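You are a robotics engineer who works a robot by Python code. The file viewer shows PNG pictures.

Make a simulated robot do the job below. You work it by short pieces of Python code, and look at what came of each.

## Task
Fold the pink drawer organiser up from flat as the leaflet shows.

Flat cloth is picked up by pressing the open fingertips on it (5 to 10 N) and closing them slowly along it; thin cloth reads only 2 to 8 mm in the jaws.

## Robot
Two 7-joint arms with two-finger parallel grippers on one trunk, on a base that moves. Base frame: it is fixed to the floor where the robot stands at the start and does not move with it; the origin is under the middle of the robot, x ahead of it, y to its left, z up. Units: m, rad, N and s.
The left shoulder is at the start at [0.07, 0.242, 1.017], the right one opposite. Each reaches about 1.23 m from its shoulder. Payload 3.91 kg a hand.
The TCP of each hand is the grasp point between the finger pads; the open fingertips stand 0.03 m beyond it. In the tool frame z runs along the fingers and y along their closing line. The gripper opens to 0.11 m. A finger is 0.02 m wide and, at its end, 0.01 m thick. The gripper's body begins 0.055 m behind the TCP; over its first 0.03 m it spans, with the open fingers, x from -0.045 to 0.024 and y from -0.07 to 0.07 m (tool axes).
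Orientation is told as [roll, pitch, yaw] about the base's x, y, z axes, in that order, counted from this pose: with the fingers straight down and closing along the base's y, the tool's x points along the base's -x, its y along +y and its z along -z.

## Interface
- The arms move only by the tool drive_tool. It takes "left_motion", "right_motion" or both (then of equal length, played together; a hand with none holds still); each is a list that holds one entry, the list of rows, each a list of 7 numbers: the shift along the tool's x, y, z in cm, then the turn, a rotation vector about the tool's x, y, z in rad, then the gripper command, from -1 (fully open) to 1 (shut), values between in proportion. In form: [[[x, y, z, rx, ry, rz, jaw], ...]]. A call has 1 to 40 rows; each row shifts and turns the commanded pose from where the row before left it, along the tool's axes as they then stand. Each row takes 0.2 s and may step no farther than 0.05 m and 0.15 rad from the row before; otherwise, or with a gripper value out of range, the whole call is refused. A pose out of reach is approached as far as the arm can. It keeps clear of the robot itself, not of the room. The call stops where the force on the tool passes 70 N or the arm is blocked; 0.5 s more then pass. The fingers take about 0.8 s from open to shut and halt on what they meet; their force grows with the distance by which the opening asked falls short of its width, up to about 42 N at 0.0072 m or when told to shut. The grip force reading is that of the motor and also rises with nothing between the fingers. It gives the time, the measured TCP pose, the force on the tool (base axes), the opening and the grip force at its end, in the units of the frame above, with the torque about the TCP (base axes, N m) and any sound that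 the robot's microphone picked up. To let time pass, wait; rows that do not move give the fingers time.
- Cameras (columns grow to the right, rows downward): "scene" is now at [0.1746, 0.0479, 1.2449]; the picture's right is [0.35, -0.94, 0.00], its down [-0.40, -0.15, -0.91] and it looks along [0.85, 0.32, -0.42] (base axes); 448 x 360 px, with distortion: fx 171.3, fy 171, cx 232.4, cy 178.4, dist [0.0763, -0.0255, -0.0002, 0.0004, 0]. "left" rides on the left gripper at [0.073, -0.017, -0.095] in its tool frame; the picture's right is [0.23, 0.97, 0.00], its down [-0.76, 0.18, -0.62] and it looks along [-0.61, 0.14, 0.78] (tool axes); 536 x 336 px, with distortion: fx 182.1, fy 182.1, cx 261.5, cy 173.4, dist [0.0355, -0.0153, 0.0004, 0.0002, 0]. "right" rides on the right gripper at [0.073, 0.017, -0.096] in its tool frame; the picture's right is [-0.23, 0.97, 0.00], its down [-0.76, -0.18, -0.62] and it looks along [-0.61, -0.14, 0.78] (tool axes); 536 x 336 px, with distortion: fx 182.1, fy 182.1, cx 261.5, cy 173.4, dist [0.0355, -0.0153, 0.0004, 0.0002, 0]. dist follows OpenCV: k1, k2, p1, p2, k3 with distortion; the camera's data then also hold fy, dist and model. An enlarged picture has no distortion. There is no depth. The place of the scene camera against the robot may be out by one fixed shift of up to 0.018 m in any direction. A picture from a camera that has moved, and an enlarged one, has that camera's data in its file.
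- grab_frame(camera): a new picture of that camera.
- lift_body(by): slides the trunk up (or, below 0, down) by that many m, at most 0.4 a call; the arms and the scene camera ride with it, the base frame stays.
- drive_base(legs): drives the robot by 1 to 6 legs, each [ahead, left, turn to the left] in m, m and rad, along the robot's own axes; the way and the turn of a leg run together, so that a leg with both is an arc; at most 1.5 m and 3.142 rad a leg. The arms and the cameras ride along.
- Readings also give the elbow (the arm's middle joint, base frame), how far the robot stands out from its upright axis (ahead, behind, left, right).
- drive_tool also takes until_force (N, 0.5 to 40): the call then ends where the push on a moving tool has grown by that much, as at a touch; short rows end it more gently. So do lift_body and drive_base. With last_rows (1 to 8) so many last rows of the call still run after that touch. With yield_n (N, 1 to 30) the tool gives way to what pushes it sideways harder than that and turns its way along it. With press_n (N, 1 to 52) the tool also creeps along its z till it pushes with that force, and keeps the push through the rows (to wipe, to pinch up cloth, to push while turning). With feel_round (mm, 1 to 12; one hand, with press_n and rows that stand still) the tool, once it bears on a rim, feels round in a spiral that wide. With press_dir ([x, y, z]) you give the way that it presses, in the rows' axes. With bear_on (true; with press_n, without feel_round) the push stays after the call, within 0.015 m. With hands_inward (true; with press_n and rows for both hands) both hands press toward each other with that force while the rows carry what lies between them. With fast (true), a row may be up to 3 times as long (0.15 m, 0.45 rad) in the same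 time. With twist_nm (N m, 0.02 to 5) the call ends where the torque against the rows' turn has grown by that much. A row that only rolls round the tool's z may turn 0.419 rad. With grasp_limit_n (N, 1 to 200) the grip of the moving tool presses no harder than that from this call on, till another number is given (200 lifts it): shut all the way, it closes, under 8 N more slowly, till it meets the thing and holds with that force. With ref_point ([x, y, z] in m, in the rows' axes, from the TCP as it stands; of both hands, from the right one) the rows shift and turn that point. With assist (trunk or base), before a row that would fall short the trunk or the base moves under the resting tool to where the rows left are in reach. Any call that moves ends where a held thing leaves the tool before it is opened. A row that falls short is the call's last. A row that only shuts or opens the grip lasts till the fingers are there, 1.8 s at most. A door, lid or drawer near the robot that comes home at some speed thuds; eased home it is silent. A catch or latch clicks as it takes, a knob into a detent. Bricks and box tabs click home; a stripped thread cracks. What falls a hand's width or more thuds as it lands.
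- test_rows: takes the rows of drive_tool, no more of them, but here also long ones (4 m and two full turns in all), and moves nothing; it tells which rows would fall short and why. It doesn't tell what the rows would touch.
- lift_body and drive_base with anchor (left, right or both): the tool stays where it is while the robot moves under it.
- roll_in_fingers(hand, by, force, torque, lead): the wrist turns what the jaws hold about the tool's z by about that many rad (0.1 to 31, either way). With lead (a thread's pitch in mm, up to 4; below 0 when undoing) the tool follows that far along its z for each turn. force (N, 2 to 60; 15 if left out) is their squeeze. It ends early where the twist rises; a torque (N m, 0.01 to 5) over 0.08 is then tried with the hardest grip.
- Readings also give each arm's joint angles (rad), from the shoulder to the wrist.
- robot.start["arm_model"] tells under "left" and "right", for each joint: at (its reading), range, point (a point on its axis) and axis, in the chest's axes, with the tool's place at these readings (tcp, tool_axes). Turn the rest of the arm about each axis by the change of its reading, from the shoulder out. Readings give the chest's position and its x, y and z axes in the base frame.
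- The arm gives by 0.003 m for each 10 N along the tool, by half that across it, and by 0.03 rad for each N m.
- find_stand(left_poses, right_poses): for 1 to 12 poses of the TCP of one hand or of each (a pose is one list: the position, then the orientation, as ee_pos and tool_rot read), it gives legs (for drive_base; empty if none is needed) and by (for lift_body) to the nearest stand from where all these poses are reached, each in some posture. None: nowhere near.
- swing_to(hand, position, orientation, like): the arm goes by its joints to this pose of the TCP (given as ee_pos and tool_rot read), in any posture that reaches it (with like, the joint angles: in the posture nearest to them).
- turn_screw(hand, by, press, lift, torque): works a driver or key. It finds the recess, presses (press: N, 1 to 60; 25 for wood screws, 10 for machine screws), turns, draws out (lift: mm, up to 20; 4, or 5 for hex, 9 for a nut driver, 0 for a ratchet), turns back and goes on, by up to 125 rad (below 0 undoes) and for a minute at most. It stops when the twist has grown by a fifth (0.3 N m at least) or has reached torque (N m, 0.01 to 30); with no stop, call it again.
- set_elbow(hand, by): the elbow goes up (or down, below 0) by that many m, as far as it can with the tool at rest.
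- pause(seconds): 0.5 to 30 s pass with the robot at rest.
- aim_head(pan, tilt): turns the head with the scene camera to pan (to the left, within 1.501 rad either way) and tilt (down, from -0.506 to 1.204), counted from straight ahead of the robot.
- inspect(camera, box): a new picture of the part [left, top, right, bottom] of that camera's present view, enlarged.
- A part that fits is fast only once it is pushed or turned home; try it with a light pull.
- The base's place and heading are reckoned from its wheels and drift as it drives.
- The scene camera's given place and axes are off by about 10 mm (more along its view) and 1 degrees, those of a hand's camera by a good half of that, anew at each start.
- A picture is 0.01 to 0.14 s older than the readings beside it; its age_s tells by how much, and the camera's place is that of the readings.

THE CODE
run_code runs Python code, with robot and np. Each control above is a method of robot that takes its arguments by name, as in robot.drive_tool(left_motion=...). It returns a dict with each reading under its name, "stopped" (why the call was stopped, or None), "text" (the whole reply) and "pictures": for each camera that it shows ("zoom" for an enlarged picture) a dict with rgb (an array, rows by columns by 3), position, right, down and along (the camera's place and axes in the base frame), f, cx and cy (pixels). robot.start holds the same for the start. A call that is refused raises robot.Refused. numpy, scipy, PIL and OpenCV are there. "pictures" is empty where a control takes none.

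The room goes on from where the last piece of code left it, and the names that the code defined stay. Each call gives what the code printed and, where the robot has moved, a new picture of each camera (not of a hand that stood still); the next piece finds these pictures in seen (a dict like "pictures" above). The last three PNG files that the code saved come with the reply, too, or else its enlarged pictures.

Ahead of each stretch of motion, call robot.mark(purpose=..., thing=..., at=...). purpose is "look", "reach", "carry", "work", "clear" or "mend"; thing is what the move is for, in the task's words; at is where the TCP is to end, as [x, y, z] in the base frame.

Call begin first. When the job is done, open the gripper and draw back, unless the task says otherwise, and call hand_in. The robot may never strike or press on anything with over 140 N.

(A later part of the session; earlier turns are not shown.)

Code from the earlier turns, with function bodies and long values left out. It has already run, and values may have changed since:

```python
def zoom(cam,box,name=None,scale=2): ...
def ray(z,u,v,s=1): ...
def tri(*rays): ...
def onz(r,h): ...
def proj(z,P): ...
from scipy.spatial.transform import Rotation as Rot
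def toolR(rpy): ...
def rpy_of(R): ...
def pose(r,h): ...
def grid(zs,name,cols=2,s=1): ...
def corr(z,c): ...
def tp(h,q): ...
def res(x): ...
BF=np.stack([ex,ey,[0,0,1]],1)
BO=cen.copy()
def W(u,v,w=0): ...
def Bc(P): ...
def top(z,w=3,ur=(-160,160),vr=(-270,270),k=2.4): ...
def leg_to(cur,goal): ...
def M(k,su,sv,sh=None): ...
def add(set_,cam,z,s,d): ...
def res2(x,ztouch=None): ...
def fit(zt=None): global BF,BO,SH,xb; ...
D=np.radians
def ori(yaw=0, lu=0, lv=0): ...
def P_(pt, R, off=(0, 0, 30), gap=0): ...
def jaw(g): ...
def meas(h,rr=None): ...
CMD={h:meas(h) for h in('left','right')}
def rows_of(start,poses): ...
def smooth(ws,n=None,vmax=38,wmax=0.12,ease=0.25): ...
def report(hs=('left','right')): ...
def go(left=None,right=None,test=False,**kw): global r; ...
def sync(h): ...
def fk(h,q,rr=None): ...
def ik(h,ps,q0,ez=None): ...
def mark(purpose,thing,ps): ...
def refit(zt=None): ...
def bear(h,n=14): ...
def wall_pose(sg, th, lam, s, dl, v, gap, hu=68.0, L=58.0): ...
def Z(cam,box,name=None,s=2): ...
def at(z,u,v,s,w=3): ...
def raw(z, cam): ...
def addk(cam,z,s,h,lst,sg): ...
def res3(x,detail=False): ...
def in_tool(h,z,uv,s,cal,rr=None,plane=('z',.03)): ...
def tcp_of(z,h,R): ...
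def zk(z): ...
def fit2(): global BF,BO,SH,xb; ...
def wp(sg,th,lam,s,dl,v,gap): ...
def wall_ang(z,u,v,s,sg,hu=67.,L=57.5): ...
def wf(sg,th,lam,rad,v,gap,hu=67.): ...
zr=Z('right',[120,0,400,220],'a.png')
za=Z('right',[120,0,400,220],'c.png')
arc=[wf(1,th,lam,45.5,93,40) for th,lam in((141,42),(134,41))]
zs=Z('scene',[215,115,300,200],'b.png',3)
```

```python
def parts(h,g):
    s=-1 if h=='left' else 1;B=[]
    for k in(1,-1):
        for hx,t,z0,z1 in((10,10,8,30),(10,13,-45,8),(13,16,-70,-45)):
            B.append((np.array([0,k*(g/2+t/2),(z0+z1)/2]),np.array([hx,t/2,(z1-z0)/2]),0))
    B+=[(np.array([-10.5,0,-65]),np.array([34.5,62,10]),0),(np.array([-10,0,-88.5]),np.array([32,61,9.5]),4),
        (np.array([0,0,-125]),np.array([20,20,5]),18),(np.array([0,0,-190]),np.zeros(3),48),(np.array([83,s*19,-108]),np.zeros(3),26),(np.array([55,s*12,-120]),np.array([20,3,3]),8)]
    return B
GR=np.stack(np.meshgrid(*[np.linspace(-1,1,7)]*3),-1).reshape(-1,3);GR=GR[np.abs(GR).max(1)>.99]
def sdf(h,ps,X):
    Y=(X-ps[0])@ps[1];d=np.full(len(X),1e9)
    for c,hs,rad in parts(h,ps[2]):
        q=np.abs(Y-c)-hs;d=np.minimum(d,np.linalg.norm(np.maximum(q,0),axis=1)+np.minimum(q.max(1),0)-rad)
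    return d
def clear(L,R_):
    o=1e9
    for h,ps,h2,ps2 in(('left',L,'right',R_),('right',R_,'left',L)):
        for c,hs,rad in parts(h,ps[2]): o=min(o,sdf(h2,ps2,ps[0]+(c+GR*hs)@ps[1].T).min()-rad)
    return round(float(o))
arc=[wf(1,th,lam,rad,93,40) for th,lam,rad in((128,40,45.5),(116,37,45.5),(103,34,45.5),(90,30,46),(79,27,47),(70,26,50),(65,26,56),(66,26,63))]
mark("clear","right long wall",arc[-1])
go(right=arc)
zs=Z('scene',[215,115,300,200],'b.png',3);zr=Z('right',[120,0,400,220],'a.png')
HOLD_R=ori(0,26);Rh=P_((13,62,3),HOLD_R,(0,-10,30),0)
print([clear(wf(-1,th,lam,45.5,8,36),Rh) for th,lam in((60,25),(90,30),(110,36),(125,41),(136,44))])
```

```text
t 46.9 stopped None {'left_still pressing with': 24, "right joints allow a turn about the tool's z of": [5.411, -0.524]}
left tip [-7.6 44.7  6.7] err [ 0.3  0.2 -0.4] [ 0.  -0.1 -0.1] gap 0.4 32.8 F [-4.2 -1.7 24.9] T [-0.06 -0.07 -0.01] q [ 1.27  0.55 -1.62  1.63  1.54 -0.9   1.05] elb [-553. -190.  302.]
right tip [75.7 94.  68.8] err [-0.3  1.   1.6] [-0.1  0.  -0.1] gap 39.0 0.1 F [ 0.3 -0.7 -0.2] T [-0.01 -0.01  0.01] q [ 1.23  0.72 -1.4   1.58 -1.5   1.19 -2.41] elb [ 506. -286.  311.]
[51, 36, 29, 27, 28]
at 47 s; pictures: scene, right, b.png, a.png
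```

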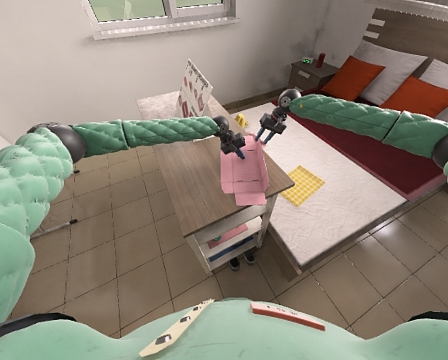

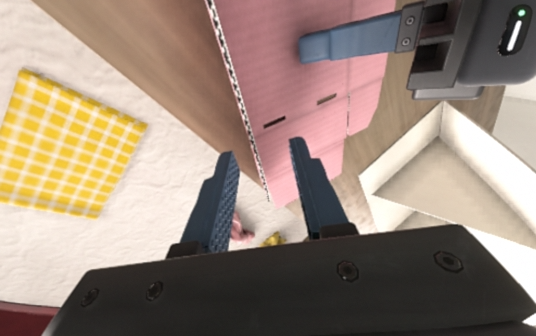

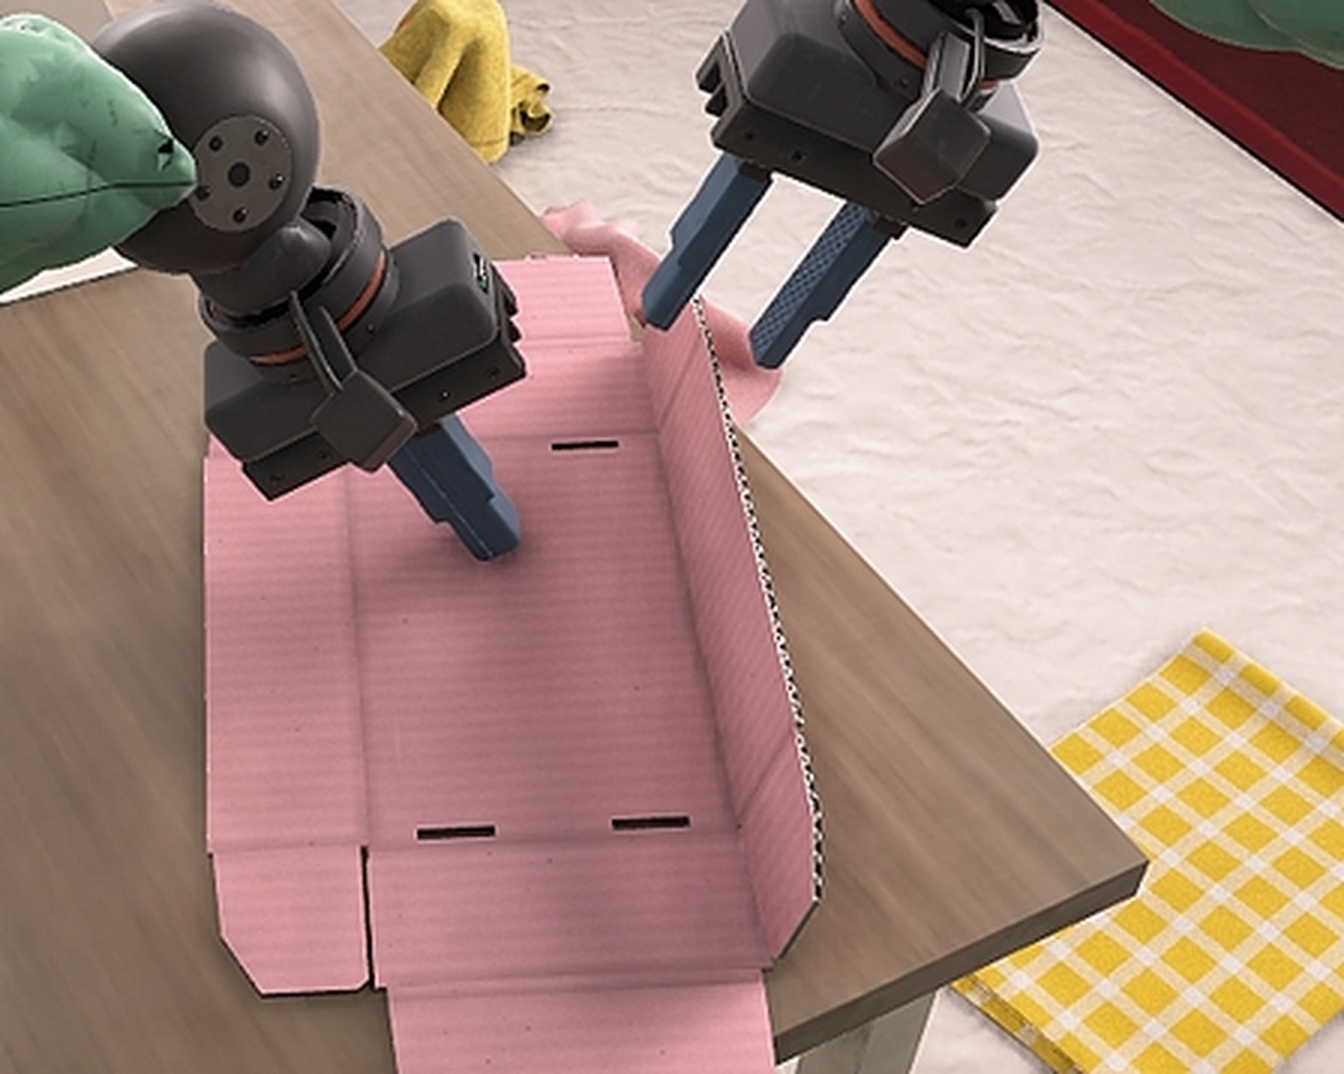

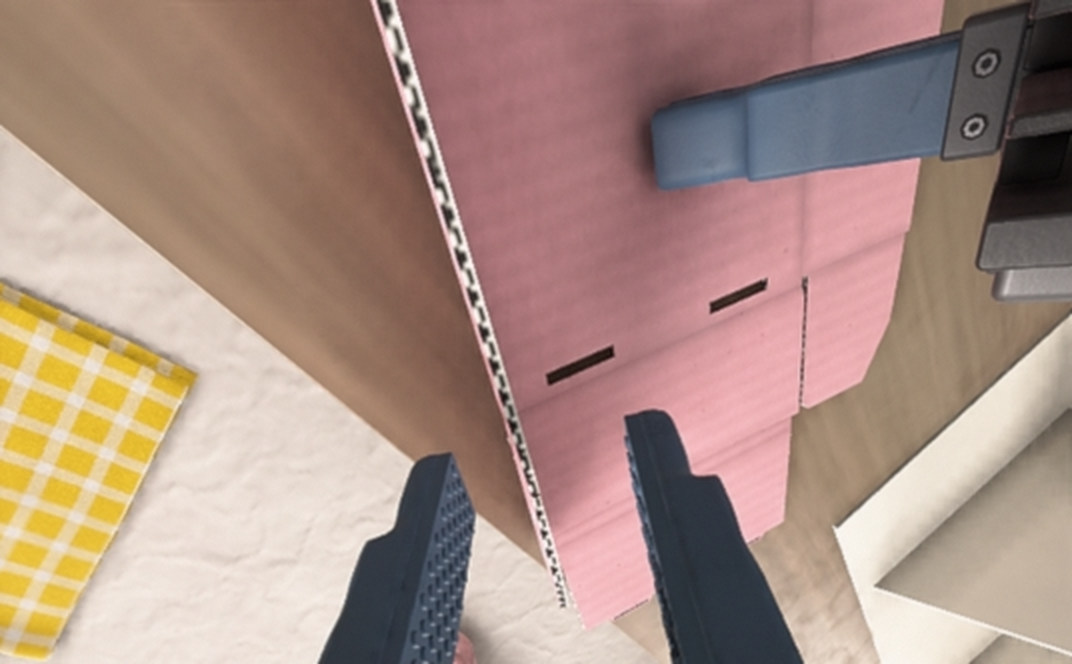

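```python
print(wall_ang(zr,388,10,2,1,66),wall_ang(zr,505,400,2,1,66),wall_ang(zs,776,620,3,1))
print([at(zr,*uv,2) for uv in((580,365),(738,296),(909,230))],[at(zs,*uv,3) for uv in((585,445),(456,833),(651,823),(208,854),(205,458))])
Lw=[CMD['left'],P_((-30,42,16),ori(0,-27),gap=6),P_((-100,20,24),ori(0,-13),(0,20,30),40),P_((-131,10,9),ori(0,-5),(0,30,30),60)]
Rw=[CMD['right'],P_((60,88,76),HOLD_R,gap=22),P_((36,74,62),HOLD_R,gap=0),P_((13,60,10),HOLD_R,(0,-10,30),0)]
Lp=smooth(Lw,n=11);Rp=smooth(Rw,n=11)
print([clear(a,b) for a,b in zip(Lp,Rp)])
def wallpts(sg,th):
    s,v=np.meshgrid(np.linspace(0,57.5,8),np.linspace(-105,105,43));return np.stack([sg*(67+s*np.cos(D(th))),v,1.5+s*np.sin(D(th))],-1).reshape(-1,3)
print([round(sdf('right',b,wallpts(1,76)).min()) for b in Rp+[Rh]])
go(Lp,Rp,test=True)
```

```text
(77.6, 9) (77.7, 78) (75.3, -55)
[array([ 32.9, 102.1,   3. ]), array([-36.8, 101.6,   3. ]), array([-125.8,  104.6,    3. ])] [array([ 33.5, 102. ,   3. ]), array([ -34.7, -102.9,    3. ]), array([  35.8, -102. ,    3. ]), array([-124.1, -107.7,    3. ]), array([-126.3,  103.4,    3. ])]
[56, 61, 67, 71, 64, 56, 49, 42, 37, 33, 32]
[11, 9, 9, 14, 24, 31, 34, 36, 26, 16, 13, 6]
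every row is in reach
at 47 s; pictures: scene
```

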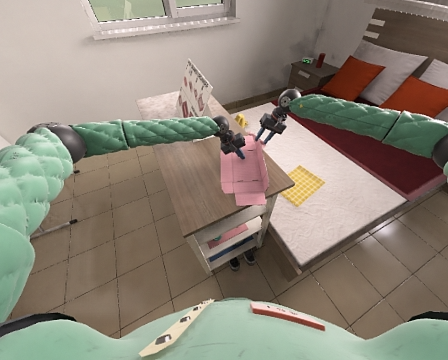

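```python
def up(ps,d,gap=None): return (ps[0]+np.array(d,float),ps[1],ps[2] if gap is None else gap)
L1=up(CMD['left'],(0,0,9))
Lw=[L1,P_((-26,42,26),ori(0,-27),gap=6),P_((-100,20,28),ori(0,-13),(0,20,30),40),P_((-131,10,12),ori(0,-5),(0,30,30),60)]
Lp=[up(CMD['left'],(0,0,4)),L1]+smooth(Lw,n=10);Rp=smooth(Rw,n=12)
print([clear(a,b) for a,b in zip(Lp,Rp)])
mark("reach","edge of the left long wall",Lp[-1])
go(Lp,Rp)
zl=Z('left',[200,60,440,220],'a.png')
```

```text
[54, 54, 53, 58, 57, 52, 48, 44, 40, 37, 34, 33]
t 50.1 stopped None {"left joints allow a turn about the tool's z of": [4.189, -1.745], "right joints allow a turn about the tool's z of": [5.236, -0.698]}
left tip [-100.1   11.2    7. ] err [ 1.4  1.2 -7.6] [-0.1  0.7 -0.2] gap 60.6 0.1 F [3.6 0.8 9.4] T [ 0.05  0.23 -0.06] q [ 1.42  0.56 -1.78  1.75  1.4  -1.24  1.25] elb [-565. -180.  370.]
right tip [ 4.8 59.7 12. ] err [ 0.8 -0.3 -2.4] [-0.1  0.1 -0.1] gap 0.0 32.2 F [0.  0.5 0. ] T [-0.02 -0.01 -0.02] q [ 1.18  0.65 -1.46  1.63 -1.59  1.1  -2.3 ] elb [ 475. -272.  284.]
at 50 s; pictures: scene, right, left, a.png
```

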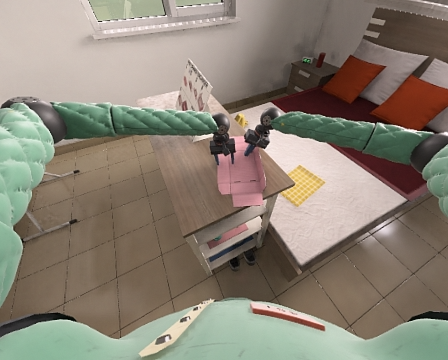

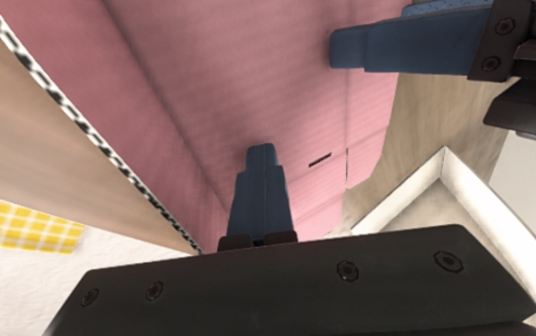

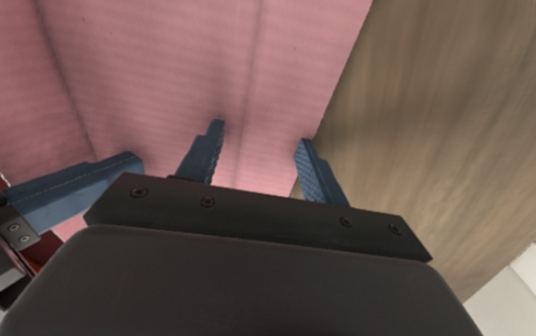

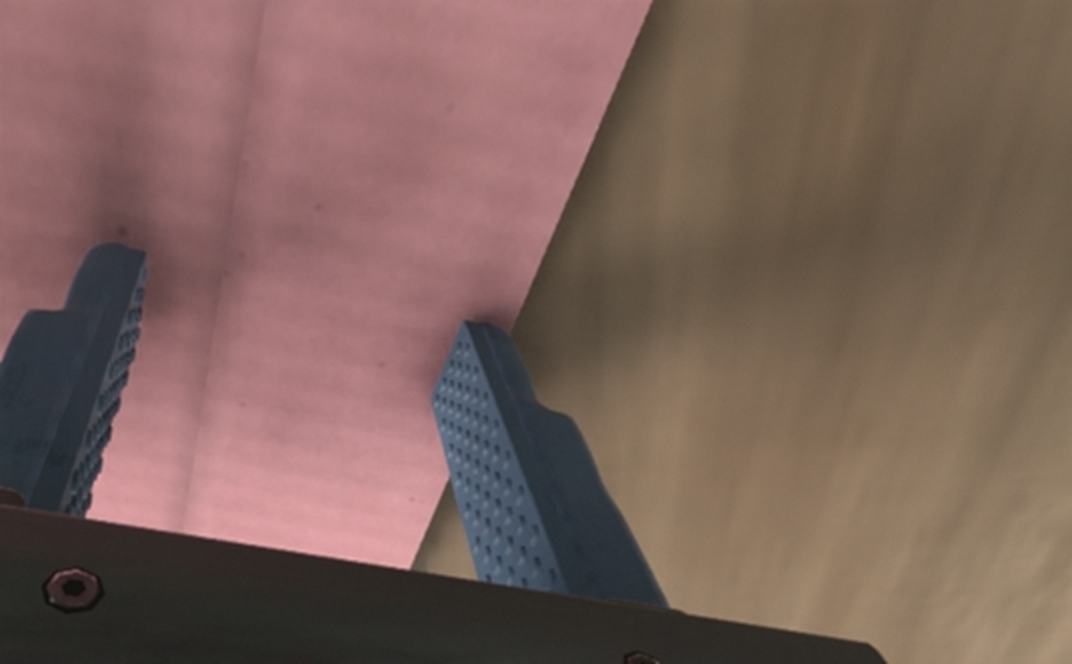

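```python
zs=Z('scene',[205,120,295,210],'b.png',3);zr=Z('right',[220,60,440,230],'a.png')
```

```text
at 50 s; pictures: b.png, a.png
```

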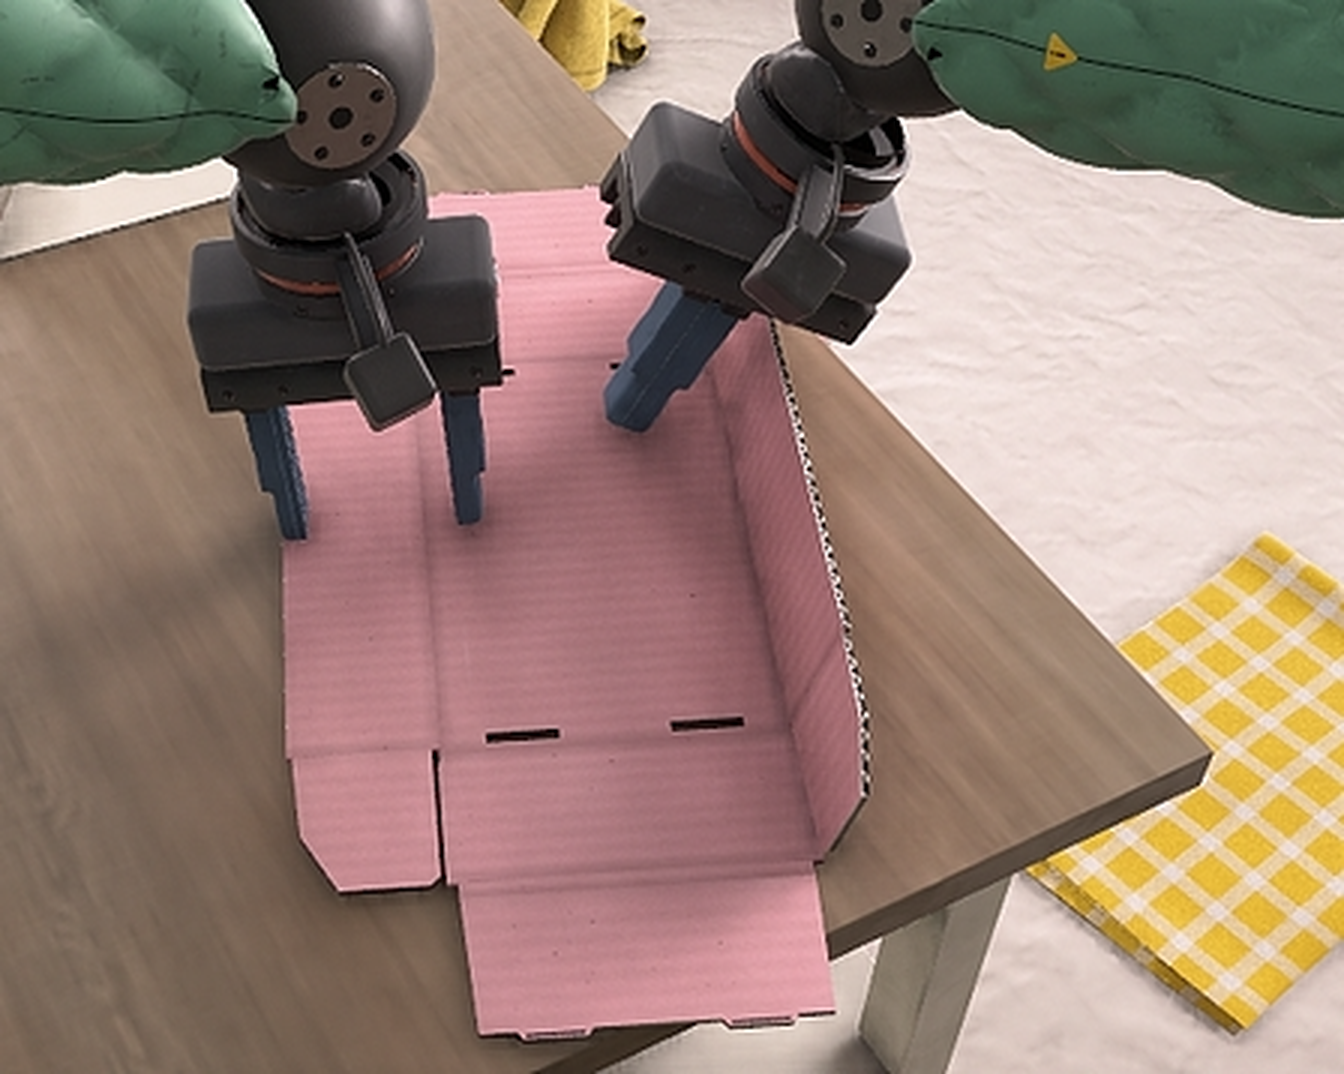

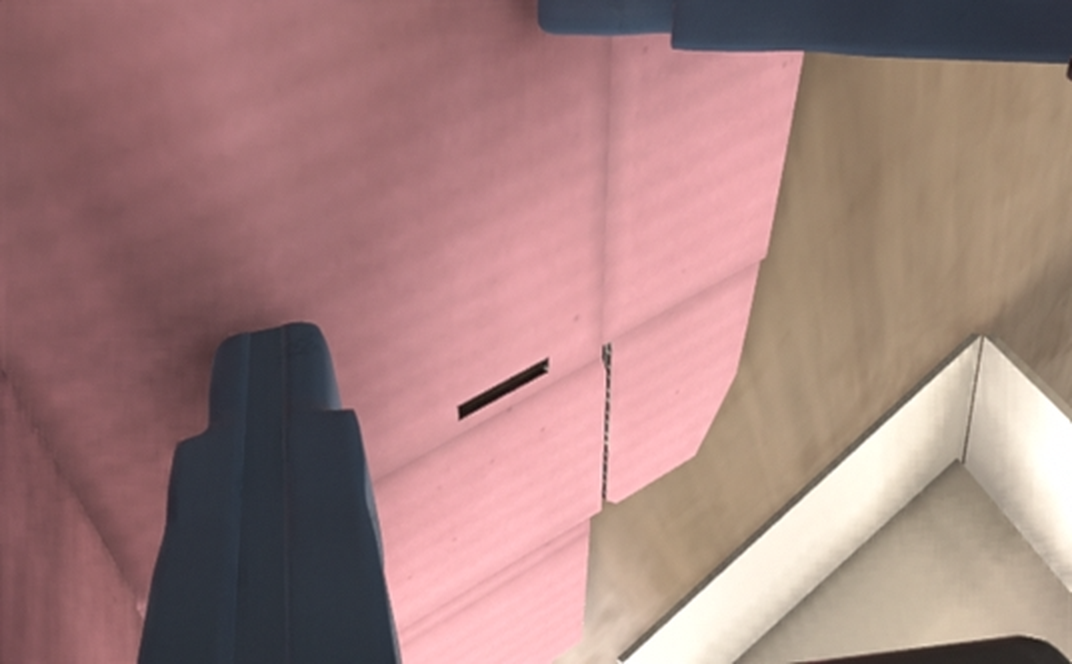

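```python
def relocate(pairs,apply=True):
    global BO,BF
    A=np.array([p[1][:2] for p in pairs],float);B=np.array([p[0][:2] for p in pairs],float)
    a=A-A.mean(0);b=B-B.mean(0);t=np.arctan2((a[:,0]*b[:,1]-a[:,1]*b[:,0]).sum(),(a*b).sum())
    Q=Rot.from_euler('z',t).as_matrix();d=B.mean(0)-Q[:2,:2]@A.mean(0)
    print('shift',d.round(1),'turn deg',round(np.degrees(t),2),'res',(A@Q[:2,:2].T+d-B).round(1).tolist())
    if apply:
        old={h:(W(*CMD[h][0]),BF@CMD[h][1],CMD[h][2]) for h in CMD}
        BO=W(*d,0);BF=BF@Q
        for h,(p,R,g) in old.items(): CMD[h]=(Bc(p),BF.T@R,g)
BO0,BF0=BO.copy(),BF.copy()
relocate([(at(zs,523,736,3),M('s',-1,-1)),(at(zs,707,723,3),M('s',1,-1)),(at(zs,286,759,3),M('w',-1,-1)),(at(zs,479,1031,3),M('i',-1,-1)),(at(zs,836,1010,3),M('i',1,-1)),(at(zs,514,372,3),(-21.2,102)),(at(zs,610,366,3),(21.2,102)),
 (at(zr,503,389,2),M('s',-1,1)),(at(zr,607,344,2),M('c',-1,1)),(at(zr,766,256,2),M('w',-1,1))])
print(at(zl,653,2,2),at(zl,513,330,2),at(zl,412,568,2))
report()
tg=P_((16,59,-2),HOLD_R,(0,-10,30),0);c=CMD['right'];CMD['right']=up(c,(0.5,0,-1.2))
mark("work","hold down the floor of the pink drawer organiser",tg)
go(right=smooth([CMD['right'],tg],n=4,ease=0),until_force=3)
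bear('right',24)
```

```text
shift [-15.7  -3.1] turn deg 1.57 res [[-0.0, 0.7], [-0.3, 0.1], [0.5, 1.0], [0.3, -0.1], [-1.0, 1.1], [0.4, 0.5], [0.1, 0.2], [0.2, -1.3], [-0.0, -1.1], [-0.1, -1.2]]
[-126.9  -49.7    3. ] [-127.     7.7    3. ] [-127.1   76.8    3. ]
t 50.1 stopped None {"left joints allow a turn about the tool's z of": [4.189, -1.745], "right joints allow a turn about the tool's z of": [5.236, -0.698]}
left tip [-84.   16.6   7. ] err [ 1.4  1.2 -7.6] [-0.1  0.7 -0.2] gap 60.6 0.1 F [3.6 0.7 9.4] T [ 0.06  0.23 -0.06] q [ 1.42  0.56 -1.78  1.75  1.4  -1.24  1.25] elb [-554. -162.  370.]
right tip [22.2 62.2 12. ] err [ 0.8 -0.3 -2.4] [-0.1  0.1 -0.1] gap 0.0 32.2 F [0.  0.5 0. ] T [-0.02 -0.01 -0.02] q [ 1.18  0.65 -1.46  1.63 -1.59  1.1  -2.3 ] elb [ 483. -283.  284.]
t 51.3 stopped stopped in row 4 (right hand): the force on the tool changed by as much as was asked; the commanded pose now lies on the row's line, as far along as the tool got {"right joints allow a turn about the tool's z of": [5.236, -0.524], 'stopped in row 4 (right hand)': "the force on the tool changed by as much as was asked; the commanded pose now lies on the row's line, as far along as the tool got"}
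left tip [-84.5  16.7   7.3] err [ 1.1  1.3 -7.3] [-0.1  1.1 -0.2] gap 60.9 0.0 F [ 0.8 -0.4  2.4] T [-0.02  0.09 -0.01] q [ 1.42  0.56 -1.78  1.75  1.4  -1.24  1.26] elb [-553. -162.  369.]
right tip [14.  60.8  8.4] err [7.  1.6 6. ] [-0.1  0.1 -0.7] gap 0.0 32.5 F [-0.   0.2  2. ] T [0.   0.   0.02] q [ 1.18  0.65 -1.46  1.63 -1.59  1.1  -2.31] elb [ 478. -282.  279.]
t 52.0 stopped None {'left_mean force': [-0.11, 1.62, 1.28], 'right_mean force': [-0.59, -1.21, 10.41], 'right_still pressing with': 24, "right joints allow a turn about the tool's z of": [5.236, -0.524]}
left tip [-84.   14.2   9.1] err [ 1.6 -1.2 -5.5] [ 0.   1.  -0.3] gap 60.9 0.6 F [-0.5  1.   1.7] T [ 0.03  0.08 -0.05] q [ 1.42  0.56 -1.78  1.75  1.4  -1.24  1.25] elb [-553. -162.  369.]
right tip [14.2 60.6  7.2] err [ 0.4 -0.3 -1.3] [0.3 0.3 0.1] gap 0.0 32.1 F [-1.4 -1.6 16.8] T [-0.08  0.08  0.02] q [ 1.18  0.64 -1.46  1.62 -1.59  1.1  -2.31] elb [ 478. -282.  280.]
at 52 s; pictures: scene, right
```

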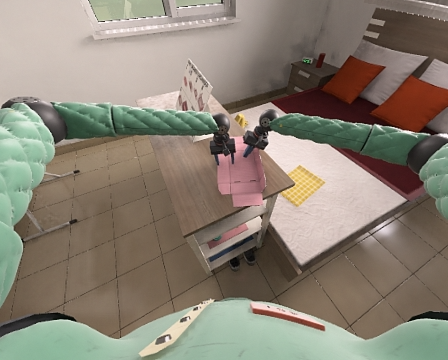

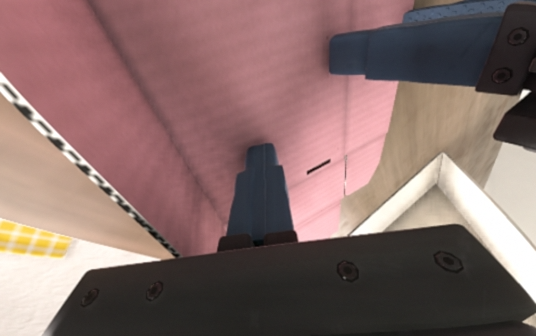

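```python
m=meas('left');CMD['left']=P_((-84.2,15.8,7.5),m[1],gap=60)
OL=ori(0,-5);off=(0,30,30)
ws=[CMD['left'],P_((-116,14,10),OL,off,60),P_((-129,11,10),OL,off,60),P_((-132,10,5),OL,off,60)]
mark("reach","edge of the left long wall",P_((-125,10,1),OL,off,60))
go(left=smooth(ws,n=5,ease=.1))
go(left=smooth([CMD['left'],P_((-132,10,-3),OL,off,60)],n=7,ease=0),until_force=2)
p,R,g=meas('left');print('pad tip',p+R@[0,g/2,30])
zl=Z('left',[250,100,370,180],'a.png')
```

```text
t 53.5 stopped None {'right_still pressing with': 24, "left joints allow a turn about the tool's z of": [4.189, -1.745]}
left tip [-102.9    9.2    7. ] err [-1.  -0.7 -0.6] [-0.3 -0.5 -0. ] gap 61.0 0.1 F [ 0.7 -0.1 -0.3] T [-0.02  0.02 -0.03] q [ 1.4   0.61 -1.76  1.78  1.4  -1.23  1.27] elb [-575. -170.  367.]
right tip [14.1 61.3  6.2] err [-0.1  0.7 -1.1] [-0.1  0.2  0. ] gap 0.0 32.1 F [-0.2 -2.4 22.6] T [-0.09  0.11  0.03] q [ 1.17  0.64 -1.46  1.62 -1.59  1.1  -2.32] elb [ 480. -283.  279.]
t 54.8 stopped stopped in row 4 (left hand): the force on the tool changed by as much as was asked; the commanded pose now lies on the row's line, as far along as the tool got {'right_still pressing with': 24, "left joints allow a turn about the tool's z of": [4.189, -1.745], 'stopped in row 4 (left hand)': "the force on the tool changed by as much as was asked; the commanded pose now lies on the row's line, as far along as the tool got"}
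left tip [-103.6    8.8    6.8] err [-1.7 -1.1  7.2] [-0.2 -0.4 -0. ] gap 61.0 0.0 F [0.1 0.6 0.5] T [0.01 0.   0.03] q [ 1.4   0.61 -1.77  1.78  1.4  -1.23  1.27] elb [-574. -173.  364.]
right tip [14.  61.3  6. ] err [-0.2  0.9 -1.2] [-0.3  0.1  0.3] gap 0.0 32.5 F [ 0.  -5.6 24.4] T [-0.13  0.1   0.02] q [ 1.18  0.64 -1.46  1.61 -1.59  1.1  -2.33] elb [ 479. -280.  280.]
pad tip [-133.9487    8.774     3.9539]
at 55 s; pictures: scene, left, a.png
```

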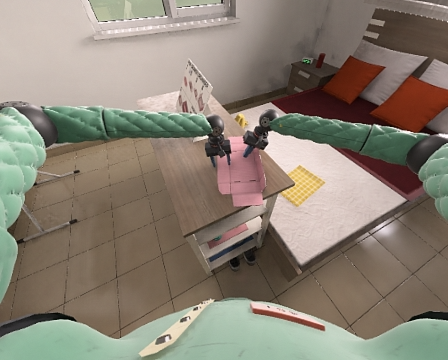

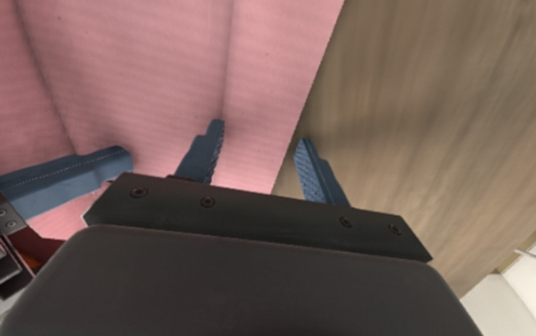

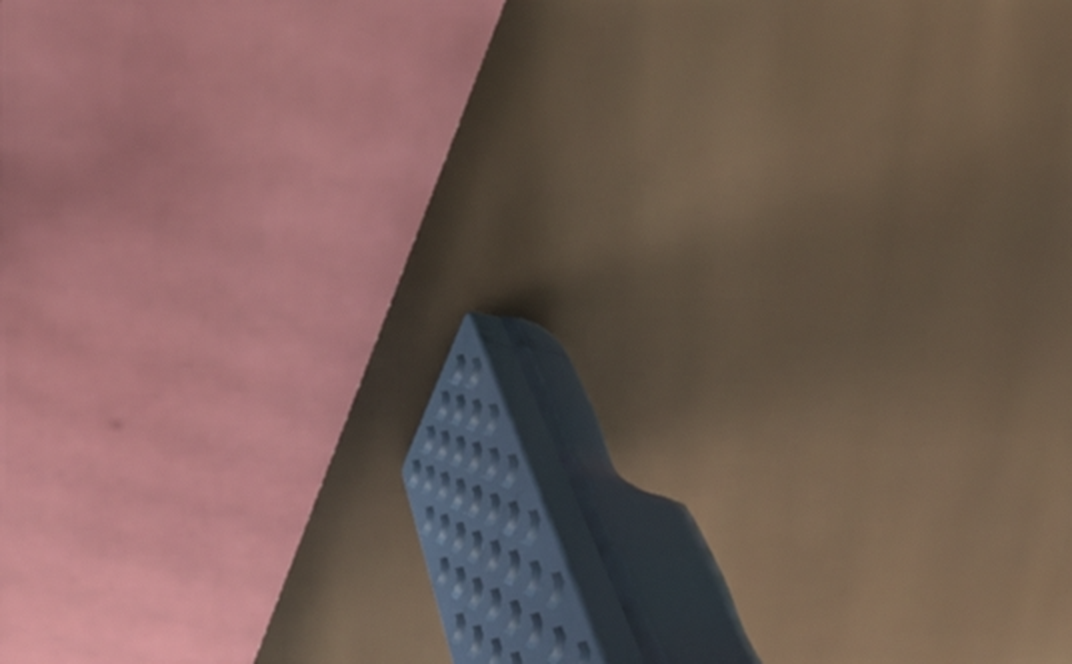

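```python
CMD['left']=P_((-133,9.5,2.3),OL,off,60)
go(left=smooth([CMD['left'],P_((-121,9.5,2.2),OL,off,60)],n=8,ease=0),until_force=4)
p,R,g=meas('left');print('pad tip',p+R@[0,g/2,30])
zl=Z('left',[250,100,370,180],'a.png')
```

```text
t 56.8 stopped stopped in row 8 (left hand): the force on the tool changed by as much as was asked; the commanded pose now lies on the row's line, as far along as the tool got {'right_still pressing with': 24, "left joints allow a turn about the tool's z of": [4.189, -1.745], 'stopped in row 8 (left hand)': "the force on the tool changed by as much as was asked; the commanded pose now lies on the row's line, as far along as the tool got"}
left tip [-97.    9.2   4.4] err [-5.9 -0.2 -0.4] [-0.3  0.   0.1] gap 59.0 0.9 F [-2.  -0.7  1.4] T [-0.03  0.06  0.08] q [ 1.4   0.59 -1.76  1.77  1.39 -1.23  1.28] elb [-566. -167.  363.]
right tip [14.1 61.5  6.1] err [-0.1  1.  -1.1] [-0.1  0.   0.3] gap 0.0 32.5 F [-0.6 -2.5 22.4] T [-0.08  0.15  0.05] q [ 1.18  0.64 -1.46  1.62 -1.59  1.1  -2.33] elb [ 479. -280.  280.]
pad tip [-126.3885    9.1       1.8347]
at 57 s; pictures: scene, left, a.png
```

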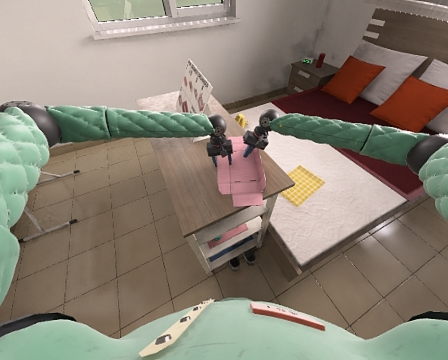

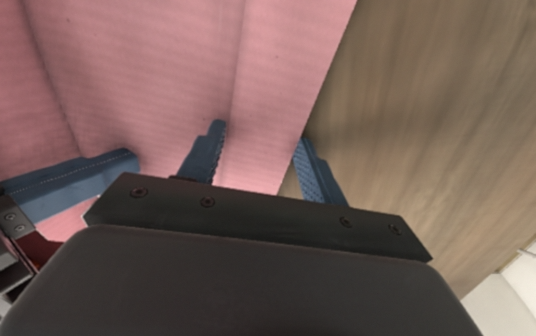

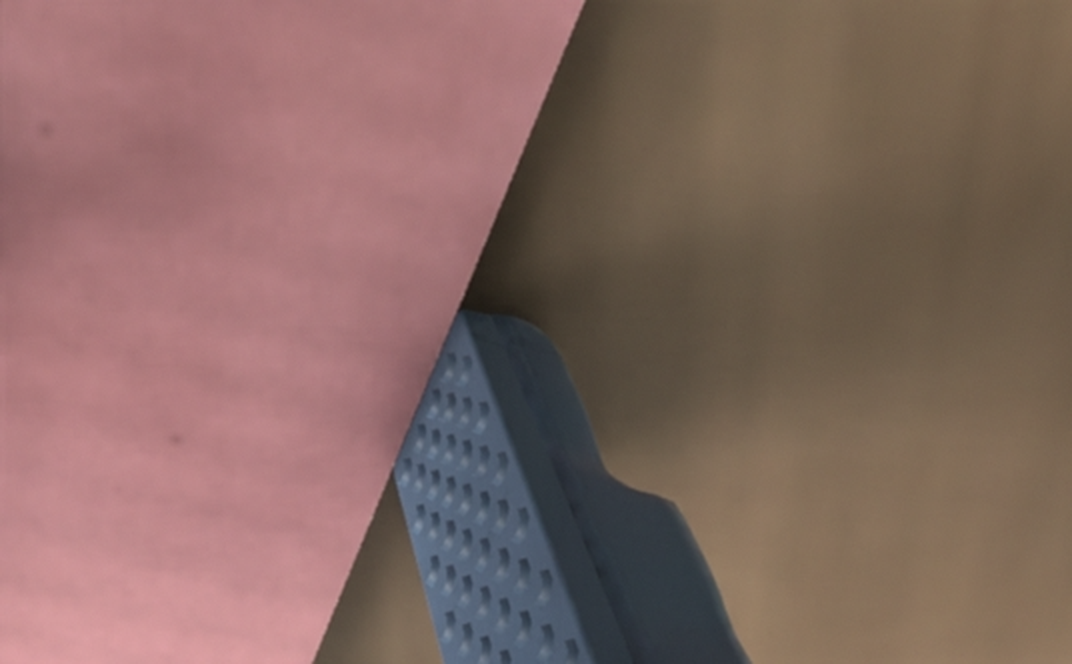

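```python
zl=Z('left',[0,0,200,200],'a.png');zr=Z('right',[0,40,260,260],'b.png');zs=Z('scene',[225,140,285,200],'c.png',3)
```

```text
at 57 s; pictures: a.png, b.png, c.png
```

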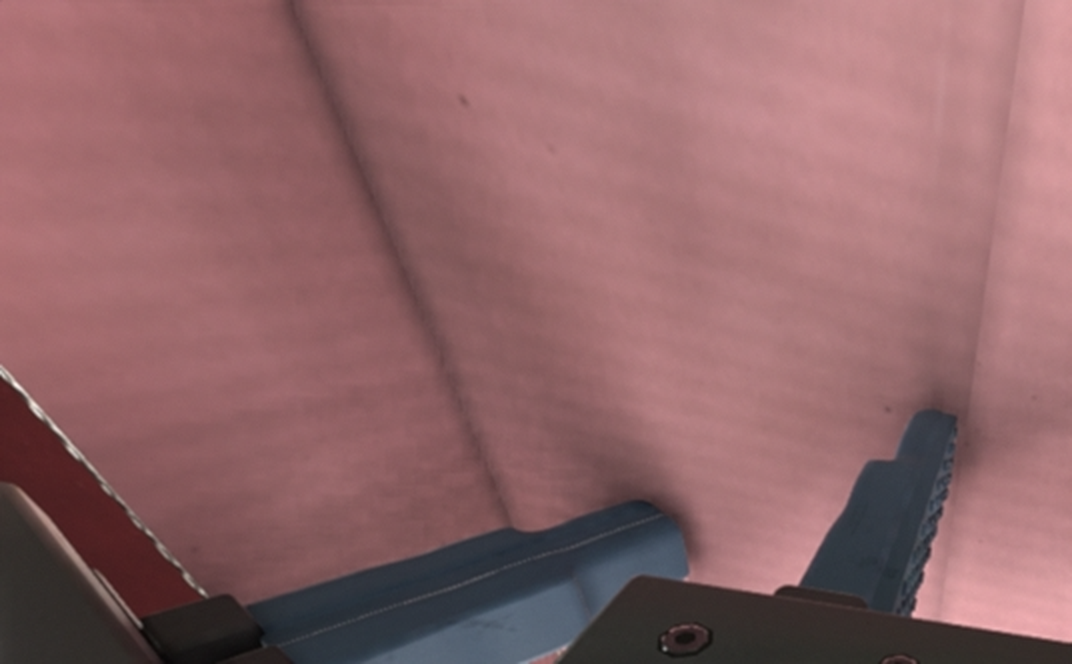

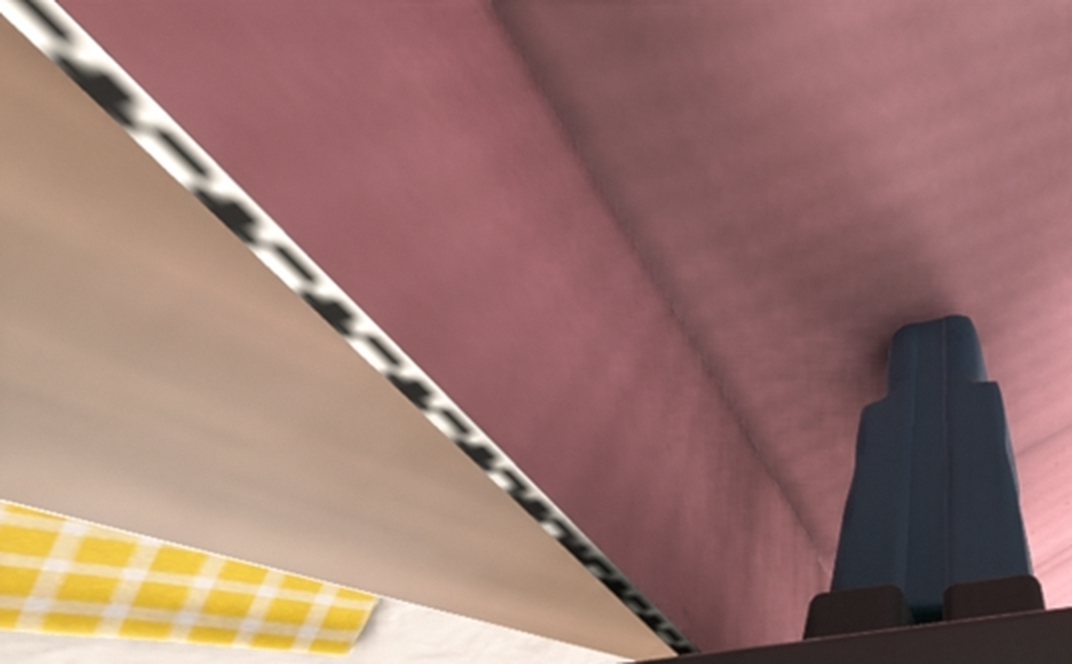

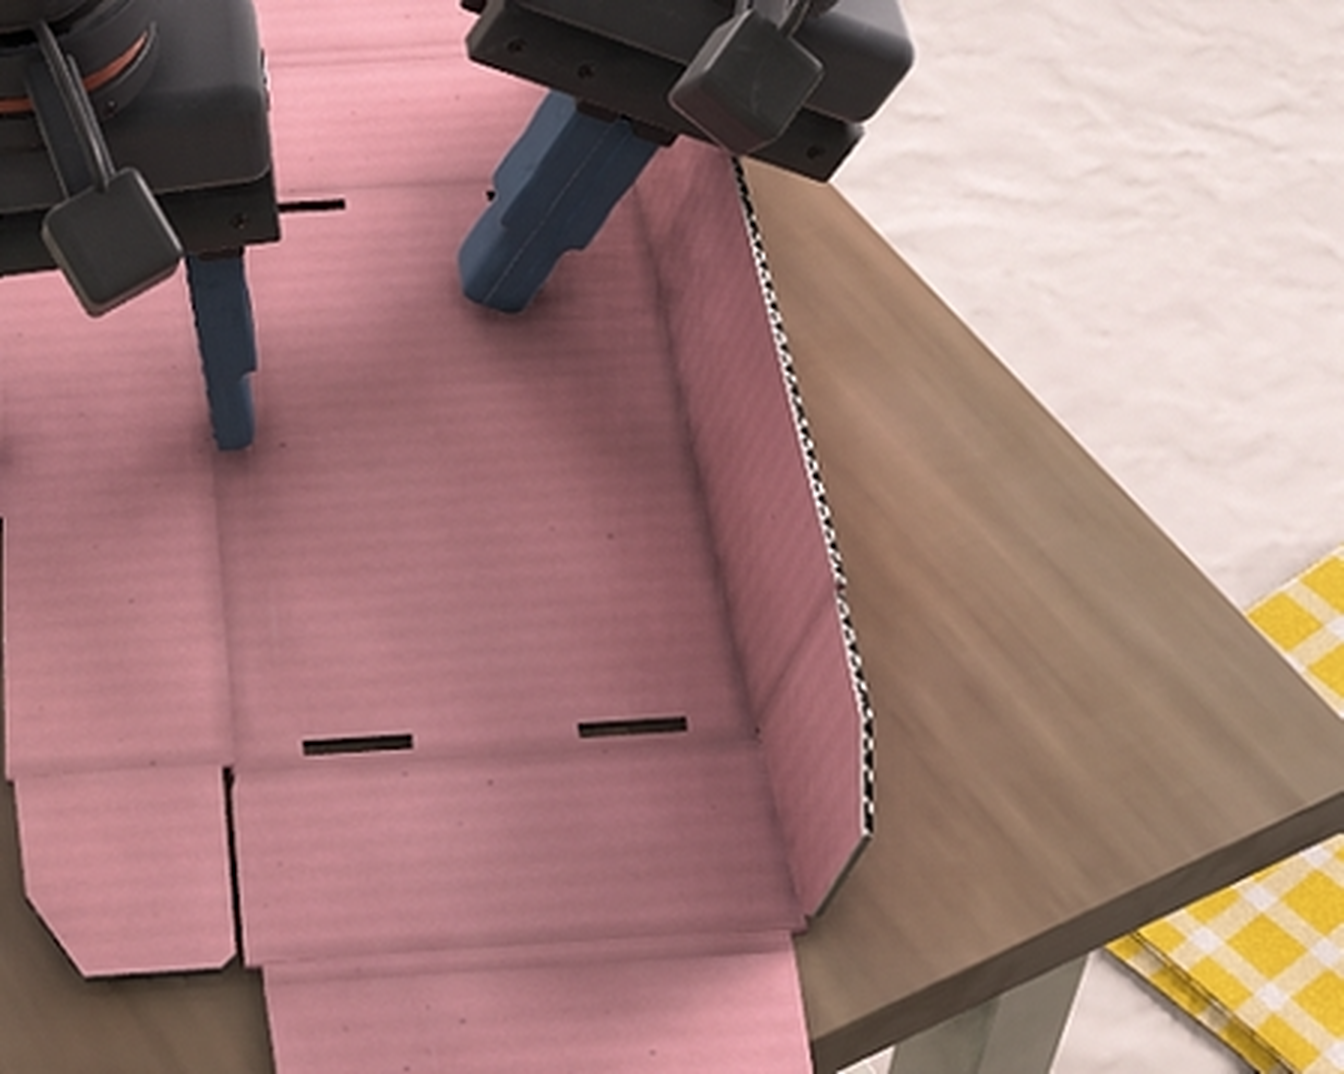

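```python
def line_uw(*obs_,ax=(0,2)):
    A=[];B=[]
    for z,u,v,s in obs_:
        p,d=ray(z,u,v,s);p=Bc(p)[list(ax)];d=(BF.T@d)[list(ax)];n=np.array([-d[1],d[0]])/np.linalg.norm(d);A.append(n);B.append(n@p)
    return np.linalg.lstsq(np.array(A),np.array(B),rcond=None)[0].round(1)
print('top inner edge',line_uw((zl,3,364,2),(zl,210,596,2),(zr,62,0,2),(zr,696,648,2)),line_uw((zl,3,364,2),(zs,813,500,3)))
print('inner corner',line_uw((zl,292,3,2),(zl,505,510,2),(zr,490,0,2),(zr,820,550,2)),at(zl,292,3,2),at(zr,490,0,2),at(zs,750,715,3))
print(at(zl,1022,3,2),at(zl,975,380,2))
```

```text
top inner edge [74.9 59.8] [78.9 57.8]
inner corner [61.9  5.7] [ 64.6 -43.8   3. ] [ 62.4 -19.4   3. ] [  65.2 -101.     3. ]
[-66.8 -74.2   3. ] [-67.8  -8.    3. ]
at 57 s; pictures: none, as the robot has not moved
```

```python
G=59.5
CMD['left']=P_((-125.3,9.3,2.1),OL,(0,G/2,30),60)
def le(th,lam,rad,off_n=0.6):
    R=ori(0,-lam);t=D(th);e=np.array([-np.cos(t),0,np.sin(t)]);n=np.array([-np.sin(t),0,-np.cos(t)])
    return P_(np.array([-68.5,9.3,2.5])+off_n*n+rad*e,R,(0,G/2,30),60)
arc=[le(th,lam,57.5-dl) for th,lam,dl in((0.2,5,2),(0.6,5,3.2),(2.5,5,3.8),(6,6,4),(11,7,4),(17,9,4),(24,11,4),(32,14,4),(40,17,4),(48,20,4),(56,23,4),(64,26,3.8),(72,29,3.6),(80,32,3.5),(88,35,3.5),(95,37,3.5),(100,38,3.5))]
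Rn=meas('right');print([clear(a,Rn) for a in arc],clear(le(120,42,53,1.5),Rn),clear(le(136,44,52,1.5),Rn))
mark("work","fold up the left long wall",arc[-1])
if min(clear(a,Rn) for a in arc)>10: go(left=arc)
zl=Z('left',[220,80,400,200],'a.png');zs=Z('scene',[205,120,295,210],'b.png',3)
```

```text
[36, 35, 35, 36, 37, 39, 43, 49, 53, 49, 44, 38, 34, 29, 24, 21, 20] 18 18
t 61.2 stopped None {'right_still pressing with': 24, "left joints allow a turn about the tool's z of": [4.014, -1.92]}
left tip [-35.5   9.4  75.5] err [0.6 0.1 1.2] [-0.1 -0.4  0. ] gap 58.7 0.0 F [-0.1 -0.4  0.6] T [-0.02  0.01  0.  ] q [ 1.26  0.71 -1.54  1.82  1.6  -0.85  1.07] elb [-622. -214.  319.]
right tip [14.2 61.6  6.1] err [-0.   1.  -1.1] [ 0.1 -0.   0.2] gap 0.0 32.3 F [ 0.4 -2.1 23. ] T [-0.03  0.13  0.02] q [ 1.18  0.64 -1.46  1.62 -1.59  1.1  -2.33] elb [ 479. -280.  280.]
at 61 s; pictures: scene, left, a.png, b.png
```

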